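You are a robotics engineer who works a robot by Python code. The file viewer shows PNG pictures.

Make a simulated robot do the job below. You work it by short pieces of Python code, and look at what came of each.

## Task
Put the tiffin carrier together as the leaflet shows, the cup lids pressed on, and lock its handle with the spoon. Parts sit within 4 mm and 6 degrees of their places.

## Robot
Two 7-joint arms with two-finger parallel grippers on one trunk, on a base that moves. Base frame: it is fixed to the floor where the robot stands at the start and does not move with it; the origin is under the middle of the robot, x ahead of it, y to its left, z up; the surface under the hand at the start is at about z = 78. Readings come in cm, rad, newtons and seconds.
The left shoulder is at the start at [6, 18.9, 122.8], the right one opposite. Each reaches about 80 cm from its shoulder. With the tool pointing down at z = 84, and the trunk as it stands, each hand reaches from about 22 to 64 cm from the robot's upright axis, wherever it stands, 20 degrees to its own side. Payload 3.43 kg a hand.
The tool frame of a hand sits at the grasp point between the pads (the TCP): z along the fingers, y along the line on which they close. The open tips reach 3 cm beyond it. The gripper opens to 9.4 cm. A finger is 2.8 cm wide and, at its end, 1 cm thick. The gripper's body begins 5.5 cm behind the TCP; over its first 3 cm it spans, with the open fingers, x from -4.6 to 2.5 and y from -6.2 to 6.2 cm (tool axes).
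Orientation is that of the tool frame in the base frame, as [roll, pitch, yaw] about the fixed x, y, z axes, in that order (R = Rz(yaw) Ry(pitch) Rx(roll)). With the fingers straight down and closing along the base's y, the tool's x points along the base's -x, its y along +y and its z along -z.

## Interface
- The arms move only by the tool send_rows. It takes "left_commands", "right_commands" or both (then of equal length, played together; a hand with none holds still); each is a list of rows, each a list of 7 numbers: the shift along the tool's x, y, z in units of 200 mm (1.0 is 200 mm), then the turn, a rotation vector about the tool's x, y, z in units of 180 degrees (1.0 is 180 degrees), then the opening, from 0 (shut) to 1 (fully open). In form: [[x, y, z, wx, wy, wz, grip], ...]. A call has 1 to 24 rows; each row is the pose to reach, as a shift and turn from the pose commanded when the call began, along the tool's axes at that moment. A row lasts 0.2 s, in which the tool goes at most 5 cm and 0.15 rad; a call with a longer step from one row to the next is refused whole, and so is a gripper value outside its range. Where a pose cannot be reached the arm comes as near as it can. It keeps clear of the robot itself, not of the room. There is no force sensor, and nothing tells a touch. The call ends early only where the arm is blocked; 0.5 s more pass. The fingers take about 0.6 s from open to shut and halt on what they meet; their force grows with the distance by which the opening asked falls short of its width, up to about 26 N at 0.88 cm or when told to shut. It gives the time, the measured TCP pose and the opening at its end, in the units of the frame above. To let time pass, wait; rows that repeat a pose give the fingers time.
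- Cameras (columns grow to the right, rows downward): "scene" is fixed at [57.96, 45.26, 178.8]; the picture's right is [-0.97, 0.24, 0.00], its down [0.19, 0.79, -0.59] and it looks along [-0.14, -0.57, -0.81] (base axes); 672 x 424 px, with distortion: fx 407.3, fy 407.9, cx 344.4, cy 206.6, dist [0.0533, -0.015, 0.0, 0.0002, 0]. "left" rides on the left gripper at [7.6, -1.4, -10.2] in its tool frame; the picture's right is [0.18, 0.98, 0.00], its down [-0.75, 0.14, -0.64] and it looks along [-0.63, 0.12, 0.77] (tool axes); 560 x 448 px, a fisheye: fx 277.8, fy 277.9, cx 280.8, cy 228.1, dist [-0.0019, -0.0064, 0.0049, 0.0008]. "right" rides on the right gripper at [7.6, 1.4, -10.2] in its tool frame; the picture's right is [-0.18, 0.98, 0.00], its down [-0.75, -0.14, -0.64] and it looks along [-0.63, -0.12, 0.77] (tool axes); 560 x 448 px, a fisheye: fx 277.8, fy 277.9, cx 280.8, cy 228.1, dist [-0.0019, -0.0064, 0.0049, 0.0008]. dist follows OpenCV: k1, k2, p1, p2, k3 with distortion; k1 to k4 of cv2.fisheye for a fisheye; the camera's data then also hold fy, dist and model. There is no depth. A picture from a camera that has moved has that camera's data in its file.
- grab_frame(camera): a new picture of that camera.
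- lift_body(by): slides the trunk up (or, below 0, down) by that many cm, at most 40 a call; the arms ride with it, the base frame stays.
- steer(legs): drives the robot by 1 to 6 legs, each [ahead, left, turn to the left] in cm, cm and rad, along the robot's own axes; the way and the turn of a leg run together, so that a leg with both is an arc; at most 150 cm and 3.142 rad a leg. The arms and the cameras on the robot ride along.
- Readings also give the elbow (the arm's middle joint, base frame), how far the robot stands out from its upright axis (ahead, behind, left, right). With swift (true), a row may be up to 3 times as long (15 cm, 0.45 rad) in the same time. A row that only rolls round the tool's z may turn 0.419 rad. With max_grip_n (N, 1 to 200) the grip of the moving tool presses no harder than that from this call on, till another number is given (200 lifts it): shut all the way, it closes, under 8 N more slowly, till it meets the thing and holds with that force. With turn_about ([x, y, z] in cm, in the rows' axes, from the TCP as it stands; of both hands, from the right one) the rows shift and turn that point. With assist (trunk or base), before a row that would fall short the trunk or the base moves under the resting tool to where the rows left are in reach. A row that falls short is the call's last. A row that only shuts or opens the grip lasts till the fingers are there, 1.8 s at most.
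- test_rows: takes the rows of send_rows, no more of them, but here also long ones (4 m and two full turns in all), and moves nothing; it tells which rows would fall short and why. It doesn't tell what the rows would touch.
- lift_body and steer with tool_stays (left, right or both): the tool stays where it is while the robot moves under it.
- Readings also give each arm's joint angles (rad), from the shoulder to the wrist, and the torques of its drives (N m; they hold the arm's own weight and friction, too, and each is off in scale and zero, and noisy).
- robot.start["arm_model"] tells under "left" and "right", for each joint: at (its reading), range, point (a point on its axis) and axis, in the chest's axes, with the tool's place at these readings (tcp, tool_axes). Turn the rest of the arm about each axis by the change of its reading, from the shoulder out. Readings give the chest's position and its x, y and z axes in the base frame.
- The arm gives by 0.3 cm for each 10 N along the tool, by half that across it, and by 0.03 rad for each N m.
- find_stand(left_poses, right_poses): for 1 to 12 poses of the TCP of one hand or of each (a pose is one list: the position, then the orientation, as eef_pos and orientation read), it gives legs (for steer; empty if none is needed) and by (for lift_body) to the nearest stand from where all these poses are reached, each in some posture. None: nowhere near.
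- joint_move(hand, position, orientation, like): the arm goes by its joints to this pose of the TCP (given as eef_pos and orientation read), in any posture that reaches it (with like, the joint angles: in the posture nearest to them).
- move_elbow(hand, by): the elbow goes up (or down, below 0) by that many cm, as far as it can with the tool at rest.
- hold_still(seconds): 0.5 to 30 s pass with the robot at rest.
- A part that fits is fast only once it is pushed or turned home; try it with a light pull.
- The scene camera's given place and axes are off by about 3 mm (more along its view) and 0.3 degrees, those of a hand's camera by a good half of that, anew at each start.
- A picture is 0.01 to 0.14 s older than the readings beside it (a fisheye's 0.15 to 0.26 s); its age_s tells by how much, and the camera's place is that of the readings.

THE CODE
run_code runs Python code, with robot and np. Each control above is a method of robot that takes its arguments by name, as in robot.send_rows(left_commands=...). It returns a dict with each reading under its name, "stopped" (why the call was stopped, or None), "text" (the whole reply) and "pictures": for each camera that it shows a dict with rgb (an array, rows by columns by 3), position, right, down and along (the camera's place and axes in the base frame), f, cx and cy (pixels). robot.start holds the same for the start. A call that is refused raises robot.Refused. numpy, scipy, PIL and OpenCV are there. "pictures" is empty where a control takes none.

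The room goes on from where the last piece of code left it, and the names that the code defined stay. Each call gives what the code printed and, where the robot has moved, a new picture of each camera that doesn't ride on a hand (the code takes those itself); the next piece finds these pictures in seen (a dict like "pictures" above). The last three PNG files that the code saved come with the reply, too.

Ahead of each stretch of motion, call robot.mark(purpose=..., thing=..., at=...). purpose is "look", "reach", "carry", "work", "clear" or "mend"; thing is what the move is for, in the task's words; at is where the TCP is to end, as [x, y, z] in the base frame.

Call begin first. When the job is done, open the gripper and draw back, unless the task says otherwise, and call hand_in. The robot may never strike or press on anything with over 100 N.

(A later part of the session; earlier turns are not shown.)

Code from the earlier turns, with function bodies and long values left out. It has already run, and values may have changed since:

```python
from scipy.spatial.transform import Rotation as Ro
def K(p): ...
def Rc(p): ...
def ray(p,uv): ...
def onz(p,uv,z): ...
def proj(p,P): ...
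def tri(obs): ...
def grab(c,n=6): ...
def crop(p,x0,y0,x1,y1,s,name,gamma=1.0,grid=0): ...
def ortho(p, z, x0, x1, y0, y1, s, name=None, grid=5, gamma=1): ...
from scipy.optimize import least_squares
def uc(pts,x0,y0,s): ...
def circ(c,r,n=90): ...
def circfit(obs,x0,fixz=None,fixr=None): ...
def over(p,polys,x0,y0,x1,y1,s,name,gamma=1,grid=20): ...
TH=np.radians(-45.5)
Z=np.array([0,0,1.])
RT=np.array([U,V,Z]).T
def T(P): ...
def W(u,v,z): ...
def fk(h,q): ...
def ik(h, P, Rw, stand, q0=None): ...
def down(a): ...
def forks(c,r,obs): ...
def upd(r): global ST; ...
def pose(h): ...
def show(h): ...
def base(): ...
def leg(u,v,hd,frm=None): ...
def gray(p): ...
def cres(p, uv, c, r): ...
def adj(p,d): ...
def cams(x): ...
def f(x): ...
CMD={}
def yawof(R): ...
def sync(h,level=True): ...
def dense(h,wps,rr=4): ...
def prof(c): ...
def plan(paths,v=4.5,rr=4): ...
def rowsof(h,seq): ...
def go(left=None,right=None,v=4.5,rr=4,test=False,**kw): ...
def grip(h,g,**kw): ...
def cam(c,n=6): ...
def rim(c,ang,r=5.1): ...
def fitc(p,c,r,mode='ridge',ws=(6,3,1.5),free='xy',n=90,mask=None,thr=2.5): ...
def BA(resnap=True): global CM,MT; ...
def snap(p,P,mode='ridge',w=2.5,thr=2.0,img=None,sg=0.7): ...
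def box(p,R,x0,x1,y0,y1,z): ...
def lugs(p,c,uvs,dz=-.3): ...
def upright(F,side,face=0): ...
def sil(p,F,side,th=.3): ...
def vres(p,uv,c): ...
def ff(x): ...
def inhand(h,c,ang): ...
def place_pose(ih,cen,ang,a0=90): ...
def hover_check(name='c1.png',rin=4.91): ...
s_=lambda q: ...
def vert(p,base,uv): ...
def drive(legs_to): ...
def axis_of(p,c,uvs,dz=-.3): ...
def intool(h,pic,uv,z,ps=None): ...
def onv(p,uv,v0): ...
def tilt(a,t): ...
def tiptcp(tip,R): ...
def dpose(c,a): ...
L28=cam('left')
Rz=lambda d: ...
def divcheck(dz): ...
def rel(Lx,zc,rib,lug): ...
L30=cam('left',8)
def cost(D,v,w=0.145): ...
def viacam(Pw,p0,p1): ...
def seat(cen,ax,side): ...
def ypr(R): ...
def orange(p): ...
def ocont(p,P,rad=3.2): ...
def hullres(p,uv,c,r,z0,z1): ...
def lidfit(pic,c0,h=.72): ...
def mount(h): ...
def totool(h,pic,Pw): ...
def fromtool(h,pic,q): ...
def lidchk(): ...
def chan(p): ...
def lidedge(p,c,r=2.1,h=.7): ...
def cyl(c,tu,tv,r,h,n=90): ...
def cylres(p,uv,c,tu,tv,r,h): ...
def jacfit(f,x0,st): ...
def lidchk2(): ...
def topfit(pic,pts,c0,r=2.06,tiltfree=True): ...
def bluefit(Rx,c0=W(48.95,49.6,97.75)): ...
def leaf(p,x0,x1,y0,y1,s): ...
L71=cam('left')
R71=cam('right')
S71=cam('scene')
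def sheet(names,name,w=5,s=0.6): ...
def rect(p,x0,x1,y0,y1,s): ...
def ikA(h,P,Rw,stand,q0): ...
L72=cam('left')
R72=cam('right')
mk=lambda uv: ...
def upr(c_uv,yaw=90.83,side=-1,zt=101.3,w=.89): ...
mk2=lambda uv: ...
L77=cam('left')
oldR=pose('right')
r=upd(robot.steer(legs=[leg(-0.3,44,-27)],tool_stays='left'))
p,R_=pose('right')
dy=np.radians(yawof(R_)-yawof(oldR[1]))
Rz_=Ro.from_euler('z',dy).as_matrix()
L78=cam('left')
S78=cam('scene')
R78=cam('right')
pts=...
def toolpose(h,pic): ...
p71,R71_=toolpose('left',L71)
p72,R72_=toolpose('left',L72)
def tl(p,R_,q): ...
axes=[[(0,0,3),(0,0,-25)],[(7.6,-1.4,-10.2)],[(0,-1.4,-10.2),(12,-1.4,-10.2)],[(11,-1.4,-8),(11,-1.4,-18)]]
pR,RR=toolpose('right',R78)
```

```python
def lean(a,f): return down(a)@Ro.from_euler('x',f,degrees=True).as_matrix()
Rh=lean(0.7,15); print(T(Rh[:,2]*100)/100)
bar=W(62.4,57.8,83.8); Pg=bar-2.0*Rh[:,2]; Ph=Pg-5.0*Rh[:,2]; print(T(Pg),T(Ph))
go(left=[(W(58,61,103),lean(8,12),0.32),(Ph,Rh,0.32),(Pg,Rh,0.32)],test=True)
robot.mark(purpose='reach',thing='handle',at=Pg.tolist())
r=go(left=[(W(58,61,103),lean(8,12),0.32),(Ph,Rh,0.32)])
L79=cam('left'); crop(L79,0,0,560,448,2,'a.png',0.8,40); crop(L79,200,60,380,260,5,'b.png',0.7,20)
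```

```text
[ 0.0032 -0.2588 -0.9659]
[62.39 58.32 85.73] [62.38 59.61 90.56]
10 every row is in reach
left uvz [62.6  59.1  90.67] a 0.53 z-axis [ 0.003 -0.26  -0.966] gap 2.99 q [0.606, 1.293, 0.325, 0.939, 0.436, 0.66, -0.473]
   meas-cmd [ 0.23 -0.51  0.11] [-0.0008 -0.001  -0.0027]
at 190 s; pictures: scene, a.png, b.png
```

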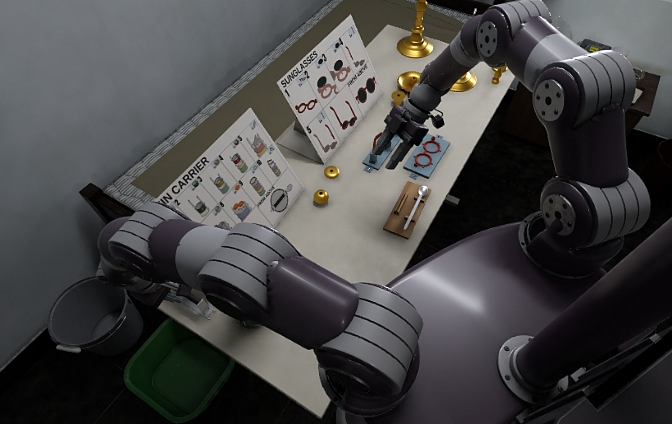

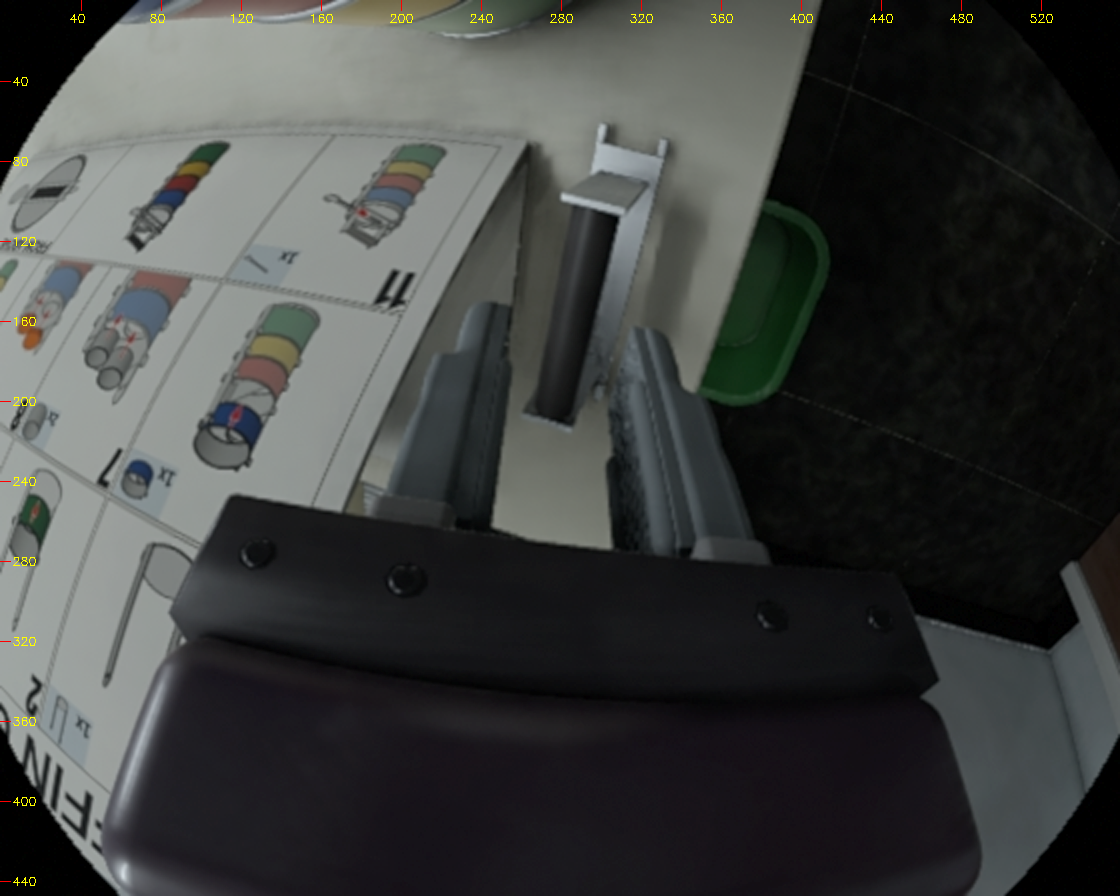

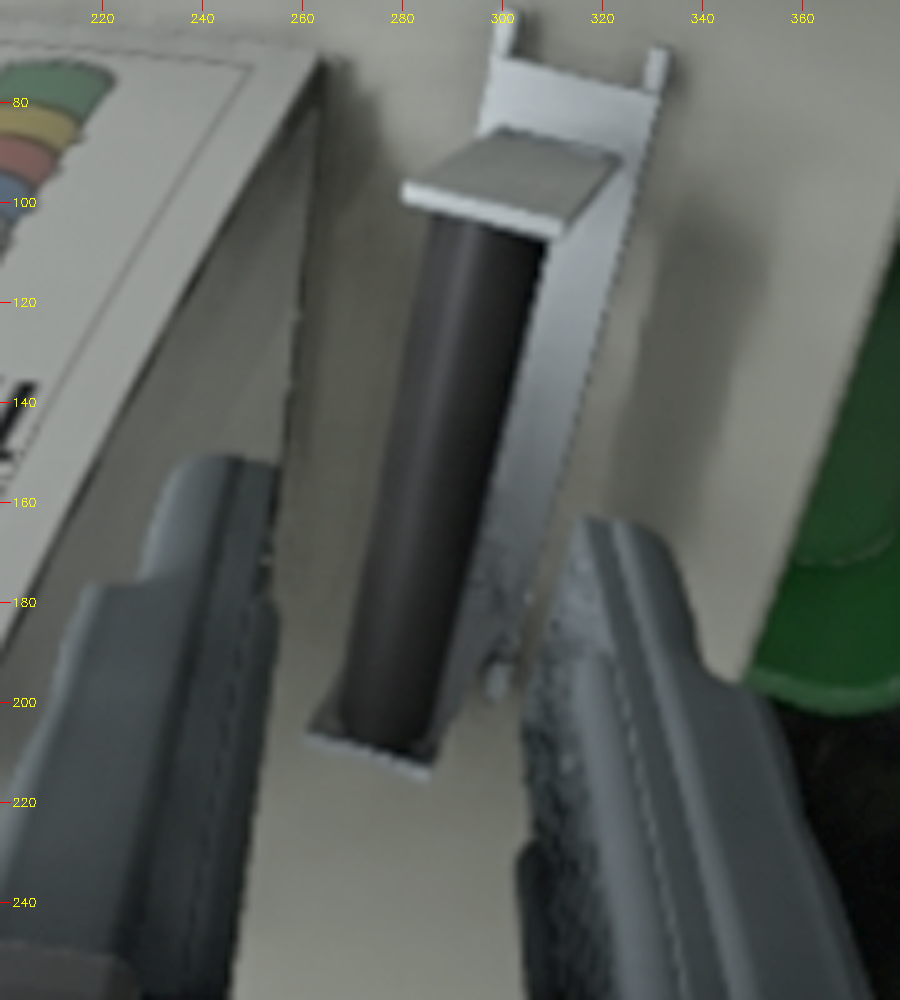

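```python
def hpts(x):
    u,v,yaw,H,sp,wp,Lp,wq,tp=x[:9]; d=np.array([np.cos(np.radians(yaw)),np.sin(np.radians(yaw))]); n=np.array([-d[1],d[0]])
    f=lambda a,b,z: W(*(np.array([u,v])+a*d+b*n),z)
    return dict(pNL=f(-sp,wp,H),pNR=f(-sp,-wp,H),pFL=f(sp,wp,H),pFR=f(sp,-wp,H),qNL=f(-Lp,wq,78+tp),qNR=f(-Lp,-wq,78+tp),qFL=f(Lp,wq,78+tp),qFR=f(Lp,-wq,78+tp))
obsH=[(L79,dict(pNR=(280,97.5),pNL=(311.5,106),pFR=(261,206.5),pFL=(285.5,214.5),qNR=(301,62),qNL=(331.5,69.5),qFL=(298.3,199.5))),
(L28,dict(qNL=(208.7,87.7),qNR=(227.9,89.3),pNL=(204.9,56.8),pNR=(224.1,57.6),qFR=(246.9,4.9))),
(L78,dict(pNL=(228,149),pNR=(218,139.5),pFL=(187.3,180.5),pFR=(178,172.5))),
(R71,dict(pFL=(162.3,198.5),pFR=(158.3,188.3)))]
def f(x):
    H=hpts(np.r_[x[:8],.35]); out=[]
    for i,(p,o_) in enumerate(obsH):
        sh=np.zeros(3) if i==0 else x[8+3*(i-1):11+3*(i-1)]
        for k,uv in o_.items(): out+=list(proj(p,(H[k]+sh)[None])[0]-uv)
    return np.r_[out,x[8:]/0.2*0.5]
s=least_squares(f,np.r_[62.9,57.8,.7,84.65,4,.9,6.15,1.18,np.zeros(9)]); xH=np.r_[s.x[:8],.35]; print(s.x.round(2),np.abs(s.fun).max().round(2))
H=hpts(xH); over(L79,[v_[None] for v_ in H.values()],240,50,360,230,6,'a.png',0.7)
e=[T(onz(L79,uv,83.85)) for uv in ((283.3,115),(306.8,120),(269,190),(289.5,193))]; print(e)
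```

```text
[ 6.311e+01  5.762e+01  8.300e-01  8.412e+01  4.150e+00  9.800e-01
  6.190e+00  1.200e+00  4.000e-01  3.200e-01  5.000e-02  2.600e-01
  9.000e-02 -1.200e-01  2.900e-01  2.900e-01  1.700e-01] 1.0
[array([60.06, 56.93, 83.85]), array([59.97, 58.45, 83.85]), array([65.81, 57.01, 83.85]), array([65.53, 58.52, 83.85])]
at 190 s; pictures: a.png
```

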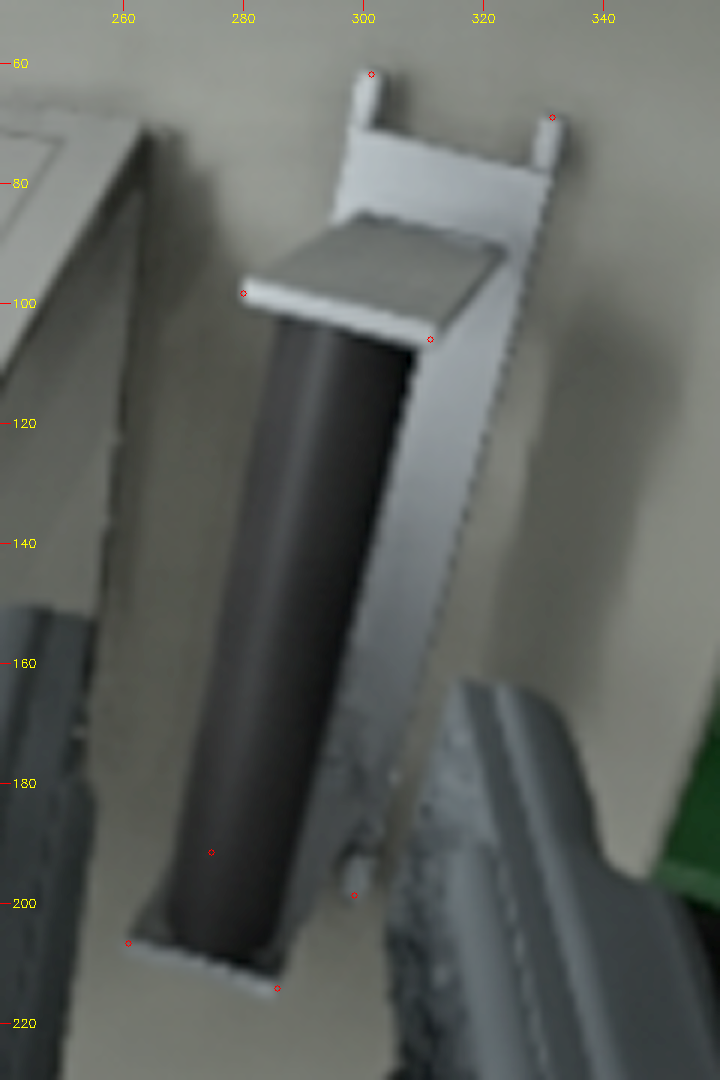

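```python
np.set_printoptions(suppress=True)
bt=totool('left',L79,W(62.7,57.62,83.33)); print(bt)
p,R_=pose('left'); dP=R_@(bt-[0,0,1.9]); print(T(dP))
r=go(left=[(CMD['left'][0]+dP,Rh,0.32)],v=3)
L80=cam('left'); crop(L80,180,20,400,280,4,'a.png',0.7,20)
print(totool('left',L80,W(63.11,57.62,83.33)))
```

```text
[-0.33141954  0.40011845  7.39902552]
[ 0.35 -1.04 -5.41]
left uvz [62.96 58.32 85.3 ] a 0.56 z-axis [ 0.002 -0.26  -0.966] gap 2.99 q [0.586, 1.517, 0.251, 0.761, 0.426, 0.681, -0.438]
   meas-cmd [ 0.23 -0.26  0.15] [-0.0008  0.001  -0.0027]
[-0.41215291 -0.12127335  2.08911403]
at 191 s; pictures: scene, a.png
```

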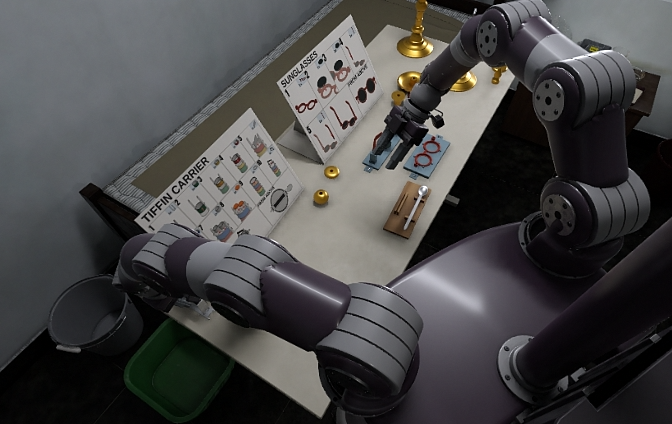

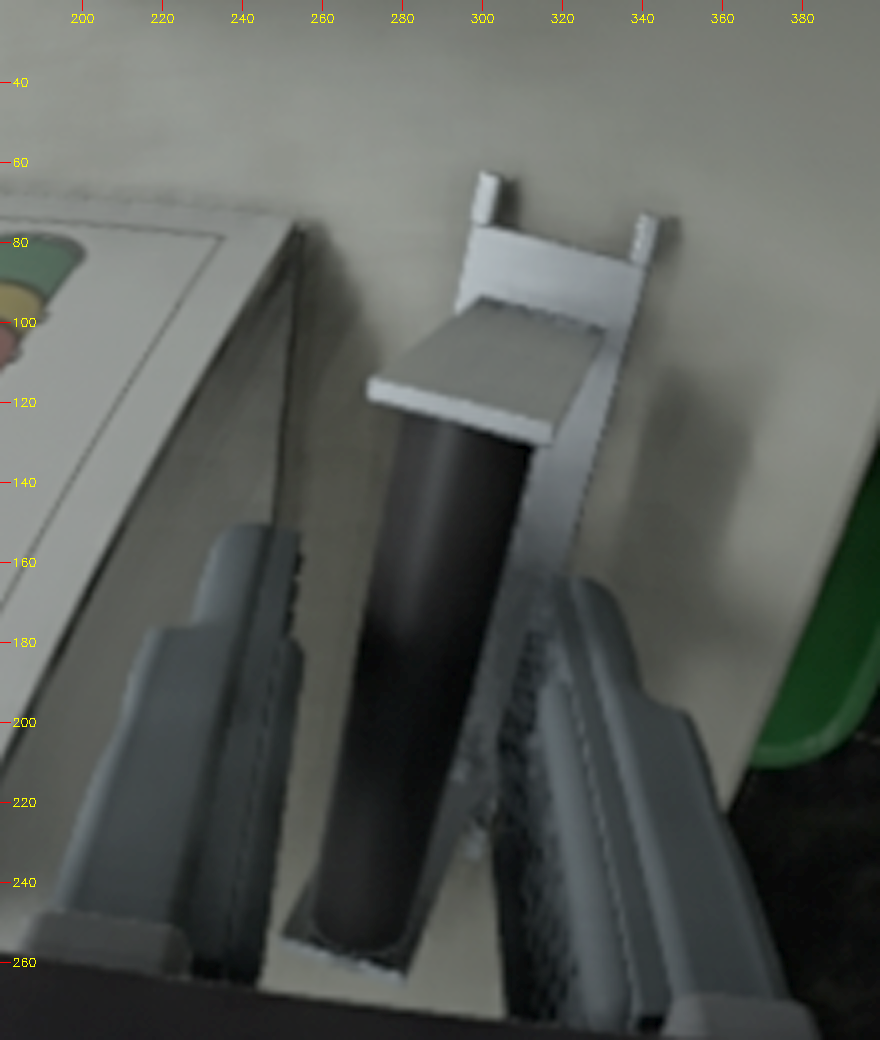

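```python
r=grip('left',0)
L81=cam('left'); crop(L81,230,50,370,280,4.5,'a.png',0.7,10)
crop(L81,260,55,360,140,10,'b.png',0.8,10); crop(L81,235,215,315,280,12,'c.png',0.6,10)
```

```text
left uvz [62.95 58.32 85.29] a 0.69 z-axis [ 0.001 -0.262 -0.965] gap 1.49 q [0.586, 1.517, 0.251, 0.761, 0.426, 0.682, -0.44]
at 192 s; pictures: scene, a.png, b.png, c.png
```

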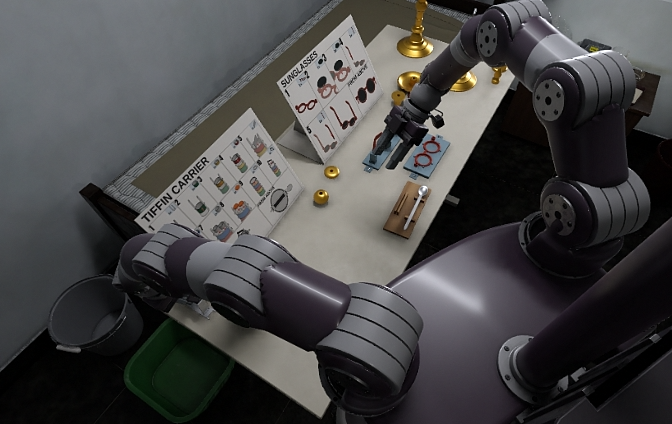

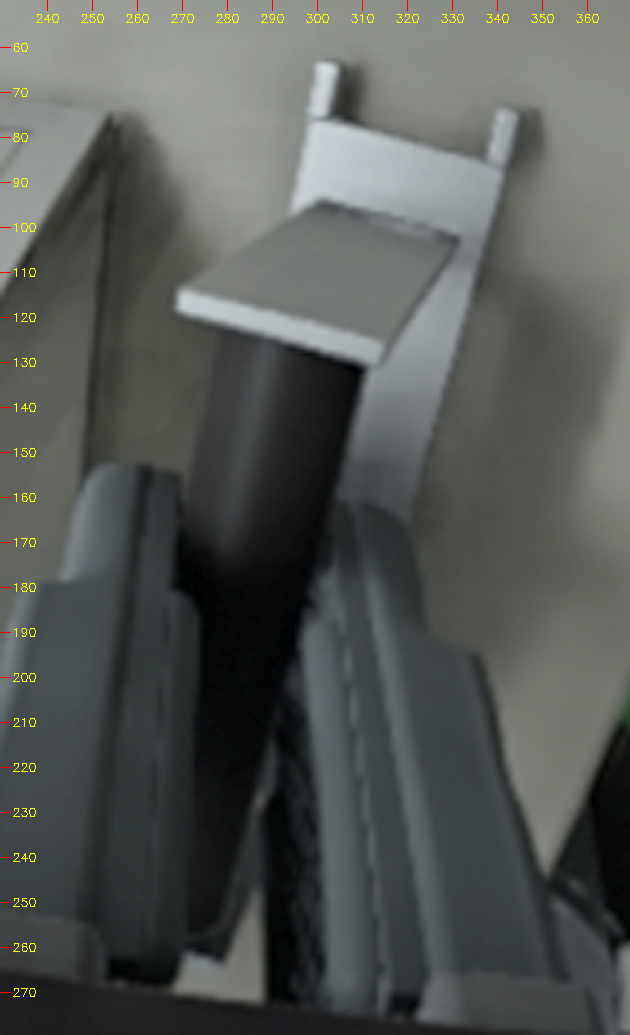

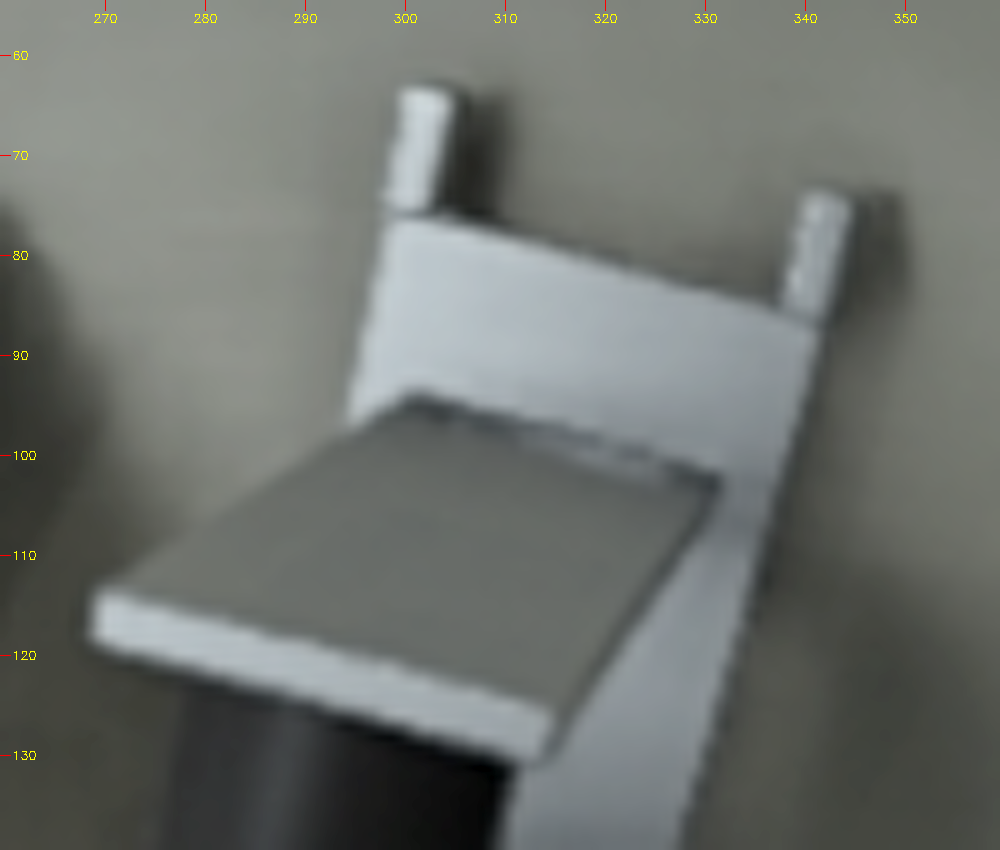

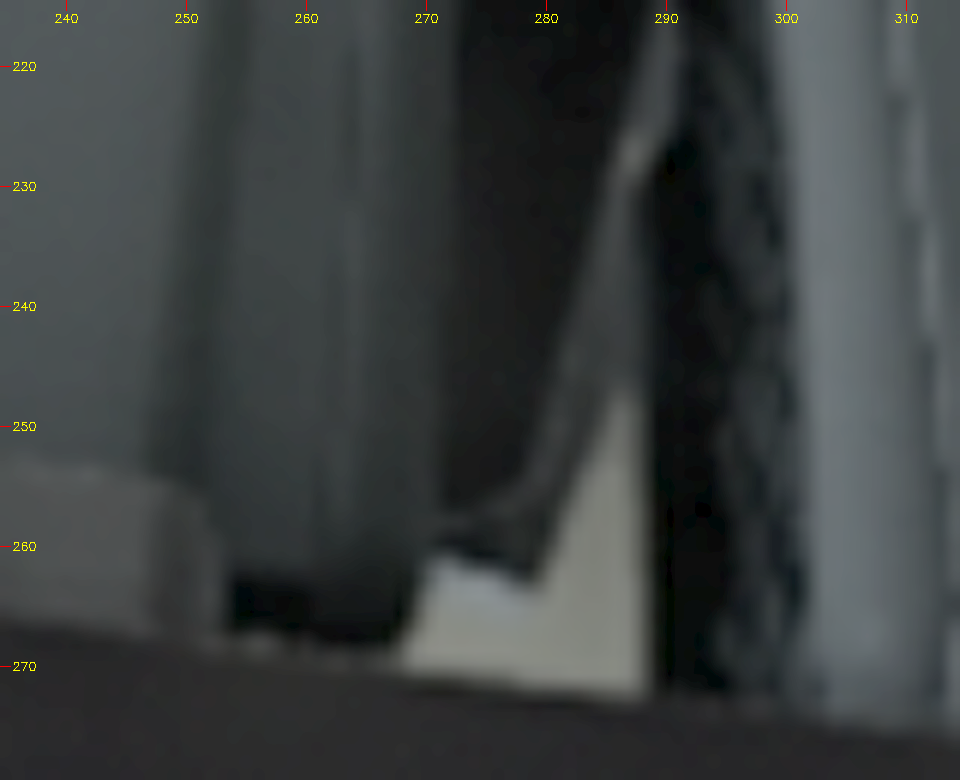

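```python
obsH.append((L80,dict(qNR=(301.3,63),qNL=(341.5,73.5),pNR=(271.3,116.5),pNL=(317.3,128.3),pFR=(250.3,253.8),pFL=(280.7,263.8))))
s=least_squares(f,np.r_[xH[:8],np.zeros(12)]); xH=np.r_[s.x[:8],.35]; print(s.x.round(2),np.abs(s.fun).max().round(2))
H=hpts(xH); C0=W(xH[0],xH[1],78); Ax=Ro.from_euler('z',TH+np.radians(xH[2])).as_matrix()
HM={k:Ax.T@(v_-C0) for k,v_ in H.items()}   # handle frame: x along, z up, origin at the plate's underside
def hfit(p,o_,C,A,w=(0.3,3)):
    def g(x):
        A2=Ro.from_rotvec(x[3:]).as_matrix()@A
        return np.r_[np.concatenate([proj(p,(C+x[:3]+A2@HM[k])[None])[0]-uv for k,uv in o_.items()]),x[:3]/w[0]*.4,np.degrees(x[3:])/w[1]*.4]
    s=least_squares(g,np.zeros(6)); return C+s.x[:3],Ro.from_rotvec(s.x[3:]).as_matrix()@A,np.abs(s.fun[:-6]).max().round(2)
o81=dict(qNR=(302,63.5),qNL=(342.3,73.8),pNR=(268.8,116),pNL=(314.8,128),pFL=(278.5,264.3))
for p,o_ in ((L80,obsH[-1][1]),(L81,o81)):
    C1,A1,e=hfit(p,o_,C0,Ax); print(T(C1),np.degrees(RT.T@Ro.from_matrix(A1@Ax.T).as_rotvec()).round(2),e)
pt,Rt=toolpose('left',L81); hC=Rt.T@(C1-pt); hA=Rt.T@A1; print(hC,hA.round(3))
def hplace(cen,yaw):
    A=Ro.from_euler('z',TH+np.radians(yaw)).as_matrix(); R_=A@hA.T; return cen-R_@hC,R_
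P,R_=hplace(W(49.0,49.85,102.4),90.8); print(T(P),T(R_[:,2]*100)/100,yawof(R_))
```

```text
[63.12 57.62  0.82 84.1   4.16  0.99  6.19  1.21  0.41  0.32  0.04  0.27
  0.09 -0.13  0.3   0.3   0.17  0.06  0.13  0.09] 1.02
[63.07 57.72 78.09] [-0.31  0.01 -0.11] 0.61
[63.06 57.77 78.17] [ 1.03 -0.12 -0.37] 0.7
[-0.36926257  1.3431459   7.03492808] [[-1.     0.     0.001]
 [-0.     0.961 -0.278]
 [-0.002 -0.278 -0.961]]
[ 48.34  49.48 109.53] [ 0.2778  0.0022 -0.9606] 90.8082374109323
at 192 s; pictures: none, as the robot has not moved
```

```python
print('notch',[ (A1.T@(onz(L81,uv,C1[2]+.35)-C1)).round(2) for uv in ((303.5,76),(337.5,85))])
off=pose('left')[0]-CMD['left'][0]; print(T(off))
off=W(0.1,-0.25,0)
wps=[]
for cen,yw,rr in [(W(62.8,58.8,86),0.8,4),(W(59,58.5,100),25,4),(W(53,53.5,103.9),70,3),(W(49,49.85,103.4),90.8,1),(W(49,49.85,102.4),90.8,1)]:
    P,R_=hplace(cen,yw); wps.append((P-off,R_,0,rr))
go(left=wps,test=True)
robot.mark(purpose='carry',thing='handle',at=(wps[-1][0]-Z*3.6).tolist())
r=go(left=wps)
L82=cam('left'); S82=cam('scene'); R82=cam('right')
crop(L82,180,0,420,290,4,'a.png',0.7,20); crop(S82,180,220,320,340,7,'b.png',0.8,20)
```

```text
notch [array([-5.44, -0.96,  0.38]), array([-5.44,  1.12,  0.34])]
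[ 0.22 -0.25  0.14]
15 every row is in reach
left uvz [ 48.39  49.5  109.54] a 90.6 z-axis [ 0.278  0.001 -0.961] gap 1.49 q [0.183, 0.618, -0.021, 2.34, 0.871, -0.106, 1.0]
   meas-cmd [ 0.15 -0.24  0.01] [-0.0004 -0.0001 -0.0037]
at 196 s; pictures: scene, a.png, b.png
```

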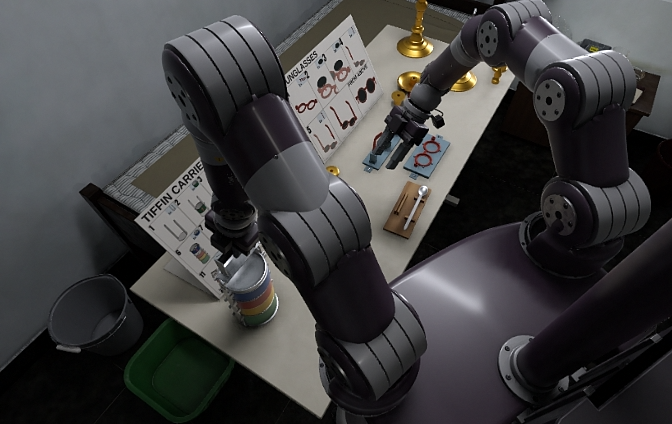

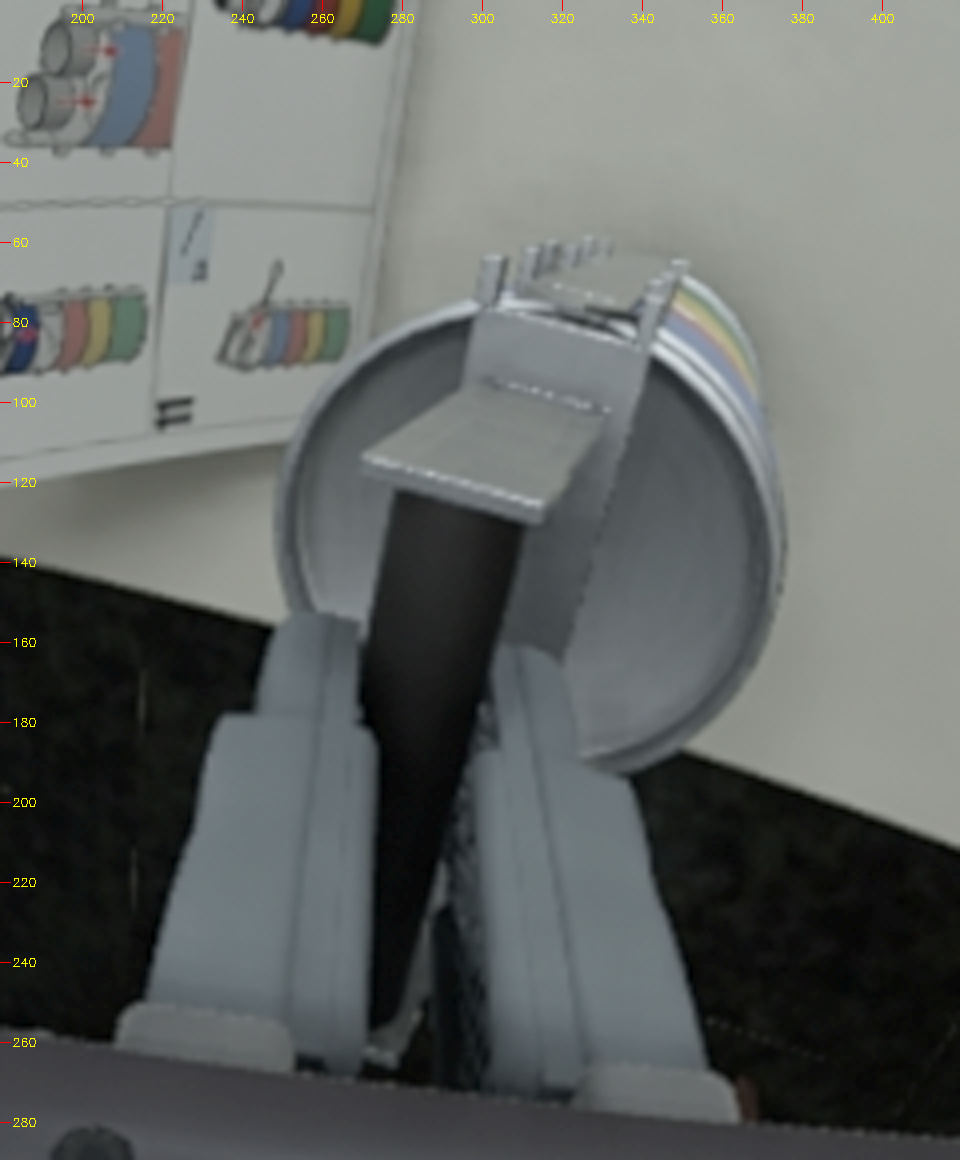

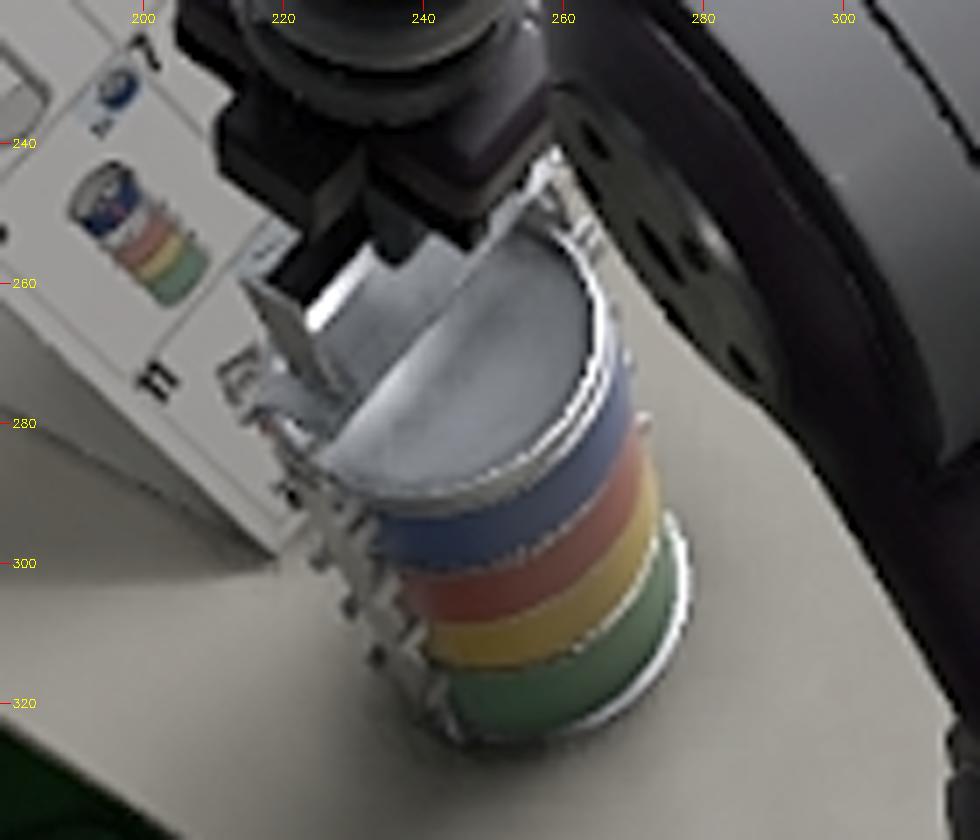

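```python
pt,Rt=toolpose('left',L82); C2=pt+Rt@hC; A2=Rt@hA
C2b,A2b,e=hfit(L82,dict(qNR=(302.5,63.5),qNL=(342.3,73.8),pNR=(269.8,115),pNL=(315,127.3),pFL=(278.5,264.3)),C2,A2)
print(T(C2),T(C2b),np.degrees(RT.T@Ro.from_matrix(A2b@A2.T).as_rotvec()).round(2),e, T(A2b[:,0]*100)/100, T(A2b[:,2]*100)/100)
mk3=lambda uv:((uv[:,0]<292)&(uv[:,1]<150))|((uv[:,0]>346)&(uv[:,1]<180))
cl,_,uv,e=fitc(L82,W(48.9,49.65,98.8),5.03,'ridge',ws=(3,2,1.5),free='xy',n=240,mask=mk3); print('lid',T(cl),e,len(uv))
crop(L82,285,50,365,110,14,'a.png',1.3,10)
over(L82,[circ(cl,4.91,90),circ(cl,5.15,90),upr((49,49.85))],240,45,385,200,7,'b.png',1.0)
over(S82,[upr((48.97,49.74),side=1),upr((48.97,49.74),side=-1)]+[(C2b+A2b@HM[k])[None] for k in HM],200,230,280,310,12,'c.png',0.8)
```

```text
[ 48.85  49.92 102.53] [ 48.84  49.93 102.52] [ 0.38 -0.01 -0.07] 0.31 [-0.0094  1.      0.0048] [-0.0016 -0.0046  0.9999]
lid [49.   49.81 98.8 ] 0.1 86
at 196 s; pictures: a.png, b.png, c.png
```

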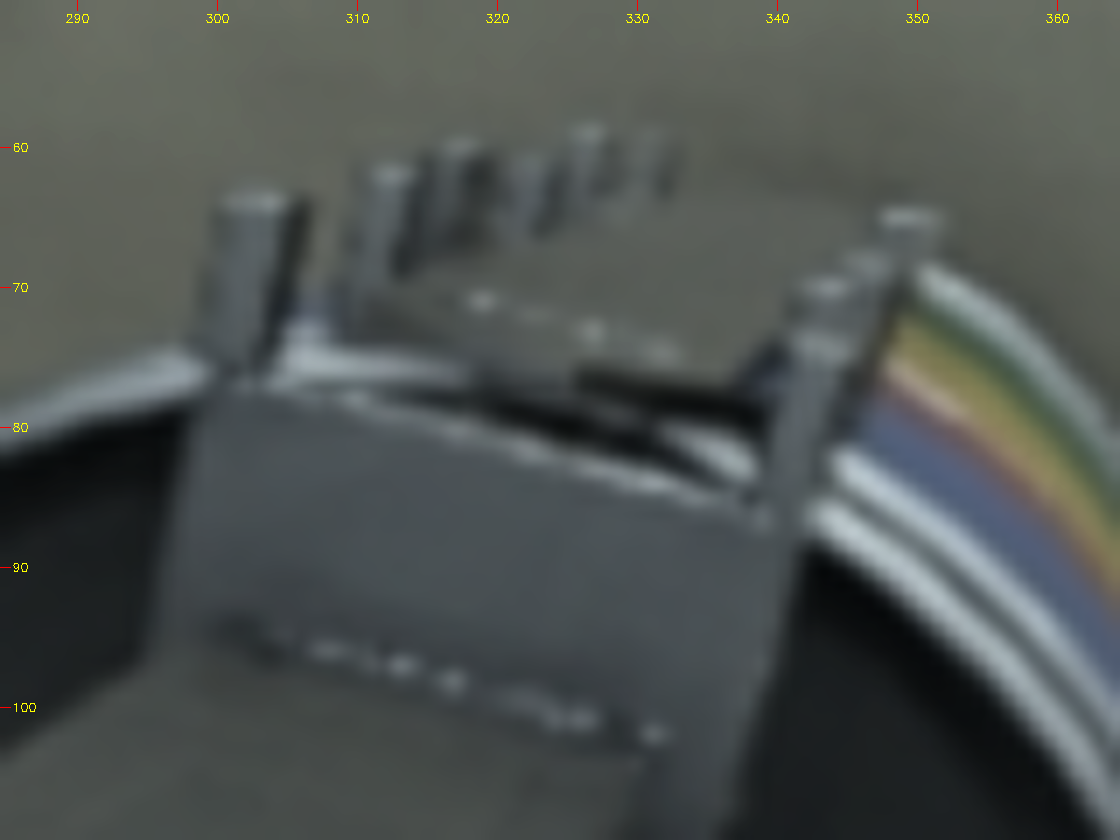

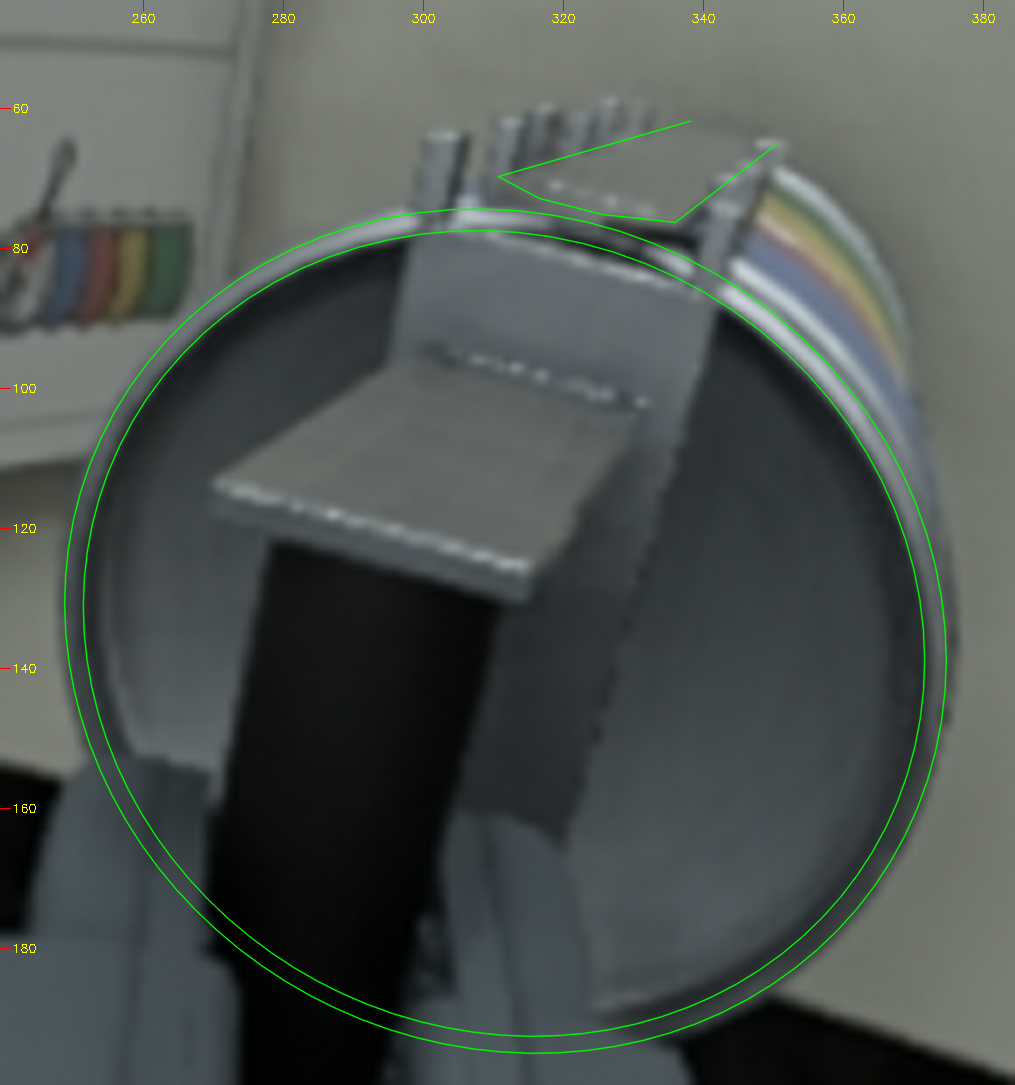

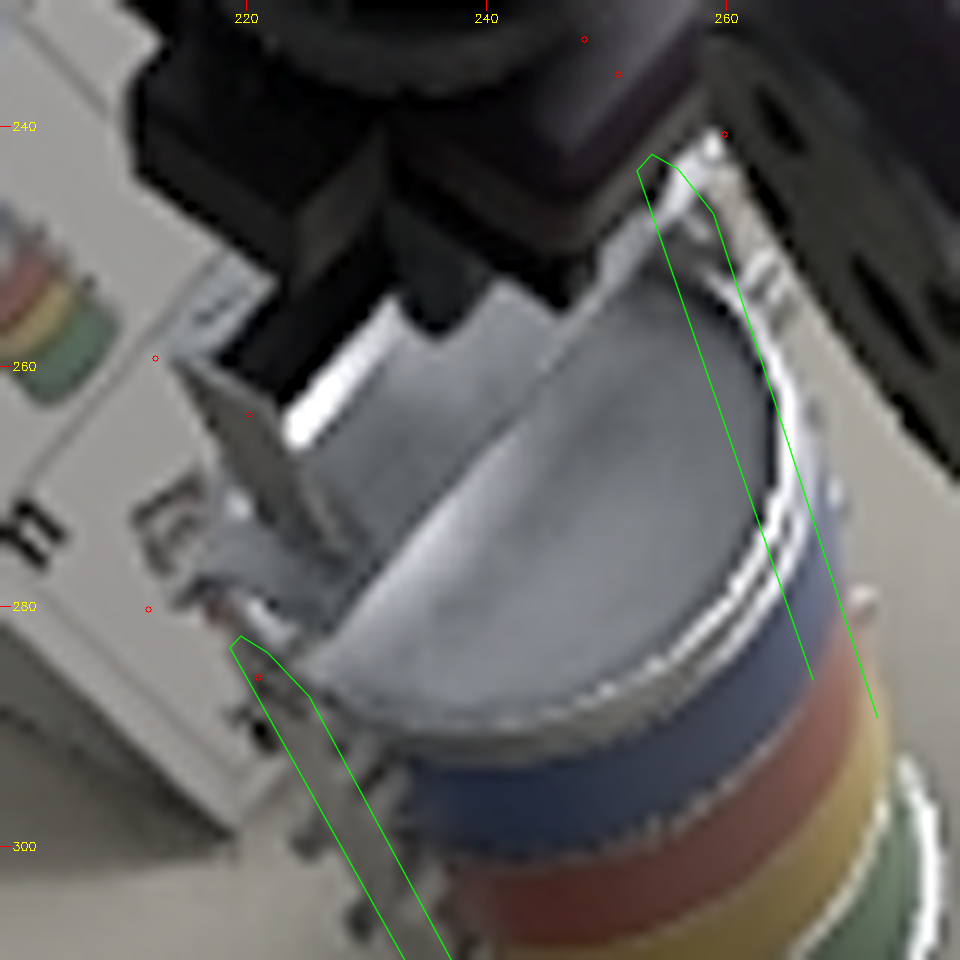

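```python
for uv in ((318.3,75.2),(326,75.8),(318,77.3),(325.5,78.6),(331,76.5),(338,77.5),(338,80.5)):
    z=101.3 if uv[0]<327 else (100.9 if uv[0]<335 else 100.3)
    X=onz(L82,uv,z); print(uv,T(X),(A2b.T@(X-C2b)).round(2))
for uv in ((310,77.3),(322,80.7),(331,83.3)):
    X=onz(L82,uv,C2b[2]+.33); print('notch',T(X),(A2b.T@(X-C2b)).round(2))
im=L82['rgb'].mean(2); print(np.arange(316,336,2)); 
for y in range(68,87): print(y,im[y,316:336:2].round().astype(int))
```

```text
(318.3, 75.2) [ 49.23  44.4  101.3 ] [-5.54 -0.33 -1.2 ]
(326, 75.8) [ 48.74  44.3  101.3 ] [-5.63  0.16 -1.19]
(318, 77.3) [ 49.21  44.54 101.3 ] [-5.4  -0.32 -1.2 ]
(325.5, 78.6) [ 48.72  44.49 101.3 ] [-5.44  0.17 -1.2 ]
(331, 76.5) [ 48.45  44.3  100.9 ] [-5.64  0.45 -1.59]
(338, 77.5) [ 48.03  44.29 100.3 ] [-5.64  0.87 -2.19]
(338, 80.5) [ 47.98  44.5  100.3 ] [-5.44  0.92 -2.19]
notch [ 49.48  44.48 102.85] [-5.45 -0.58  0.35]
notch [ 48.73  44.49 102.85] [-5.44  0.16  0.36]
notch [ 48.18  44.5  102.85] [-5.43  0.72  0.36]
[316 318 320 322 324 326 328 330 332 334]
68 [ 91  94 105 111 112 115 114 114 115 114]
69 [105 104 109 109 112 113 112 113 114 114]
70 [106 112 115 110 112 112 112 114 114 115]
71 [100 125 127 116 115 113 113 114 114 116]
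72 [102 111 113 125 122 119 116 115 114 115]
73 [ 99 106 108 115 117 134 126 120 118 115]
74 [ 95 105 108 113 115 126 124 125 132 116]
75 [110 103 103 111 116 114 114 121 140 118]
76 [131 105  91 103 109  84  82 100 112 112]
77 [105  90  73  85  90  65  53  61  68  79]
78 [66 66 55 68 82 76 66 48 34 35]
79 [106  90  55  38  49  61  88  70  51  43]
80 [134 133  95  69  36  35  64  66  95 102]
81 [117 129 129 135  86  58  47  39  87 143]
82 [107 110 116 146 131 116  85  55  53 115]
83 [106 106 107 114 121 141 151 125  92  73]
84 [105 106 106 105 108 112 129 156 161 111]
85 [104 105 106 105 105 103 107 117 124 146]
86 [105 105 105 105 105 105 107 106 105 118]
at 196 s; pictures: none, as the robot has not moved
```

```python
Rn=Ro.from_rotvec(np.radians(0.2)*Z).as_matrix()@CMD['left'][1]
r=go(left=[(CMD['left'][0]+W(0.07,0.14,-0.8),Rn,0)],v=1.0)
L83=cam('left',10); S83=cam('scene')
pt,Rt=toolpose('left',L82); hC=Rt.T@(C2b-pt); hA=Rt.T@A2b
pt,Rt=toolpose('left',L83); C3=pt+Rt@hC; A3=Rt@hA; print(T(C3))
cl,_,uv,e=fitc(L83,cl,5.03,'ridge',ws=(3,2,1.5),free='xy',n=240,mask=mk3); print('lid',T(cl),e,len(uv),T(C3-cl))
crop(L83,290,55,355,100,16,'a.png',1.3,10); crop(S83,205,260,255,305,18,'b.png',0.8,10)
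```

```text
left uvz [ 48.34  49.77 108.71] a 90.81 z-axis [ 0.28 -0.   -0.96] gap 1.49 q [0.187, 0.6, 0.068, 2.286, 0.75, -0.117, 1.119]
   meas-cmd [ 0.03 -0.1  -0.02] [-0.0024 -0.0021 -0.0042]
[ 48.96  50.06 101.59]
lid [49.04 49.79 98.8 ] 0.11 91 [-0.08  0.27  2.79]
at 197 s; pictures: scene, a.png, b.png
```

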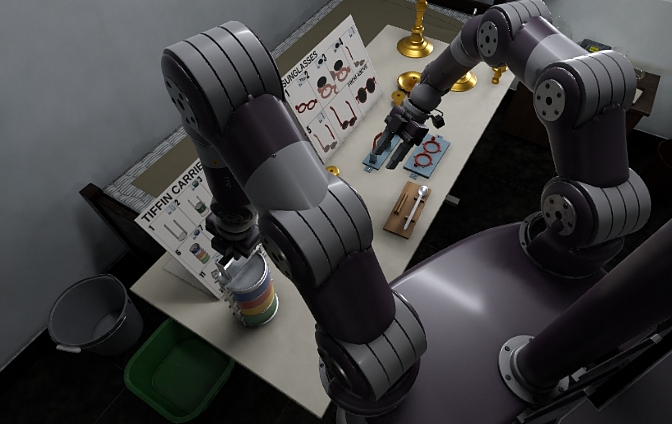

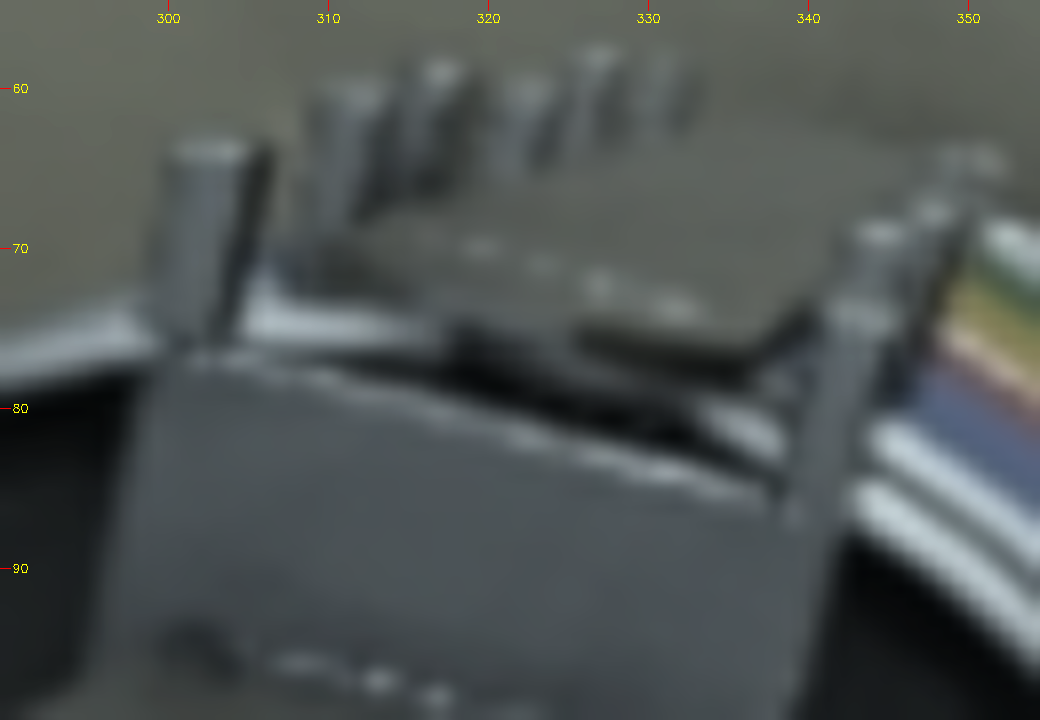

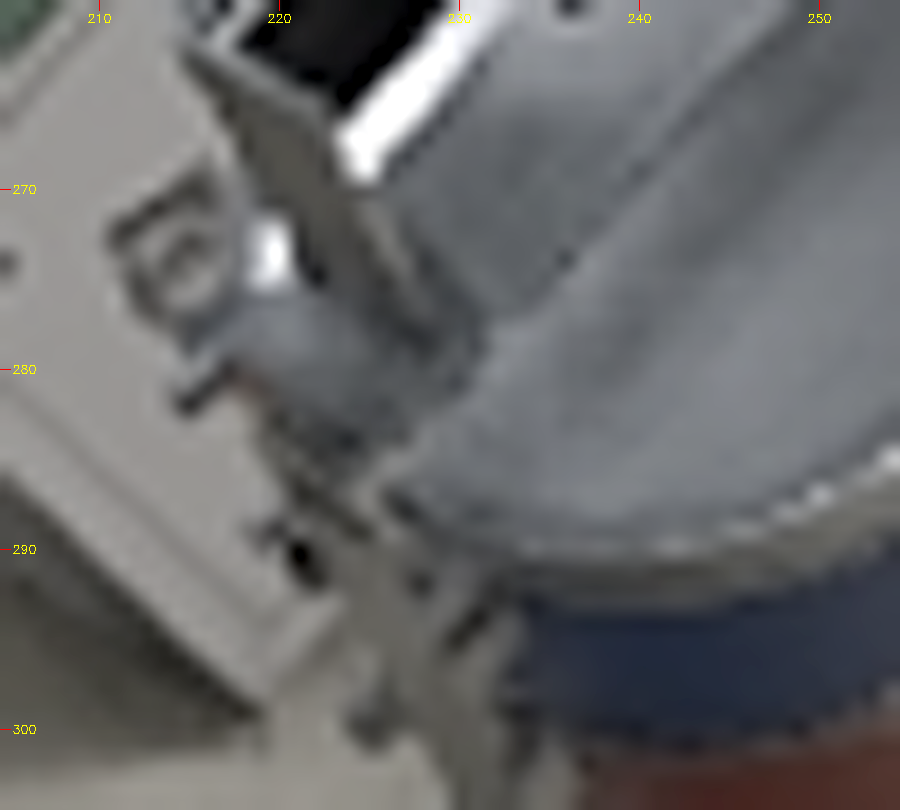

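```python
c78,_,uv,e=fitc(L78,W(49,49.7,98.8),5.03,'ridge',ws=(4,2,1.5),free='xy',n=240,mask=lambda uv:uv[:,1]>3); print(T(c78),e,len(uv))
c78z,_,uv,e=fitc(L78,c78,5.03,'ridge',ws=(2,1.5),free='xyz',n=240,mask=lambda uv:uv[:,1]>3); print(T(c78z),e,len(uv))
def upr3(cu,cv,side,face): return upright([cu,cv,90.83,5.58,.89,101.3],side,face)
o_=T(c78)
over(L78,[circ(c78,4.91,180),circ(c78,5.15,180),upr3(o_[0]-.03,o_[1]+.17,1,-.125),upr3(o_[0]-.03,o_[1]+.17,1,.125)],240,90,300,145,16,'a.png',0.9,10)
crop(L78,240,90,300,145,16,'b.png',0.9,10)
o_=T(cl)
over(L83,[circ(cl,5.15,180),upr3(o_[0]-.1,o_[1]+.14,-1,-.125),upr3(o_[0]-.1,o_[1]+.14,-1,.125)],290,55,355,100,16,'c.png',1.3,10)
```

```text
[48.91 49.8  98.8 ] 0.18 156
[48.88 49.81 98.87] 0.2 156
at 197 s; pictures: a.png, b.png, c.png
```

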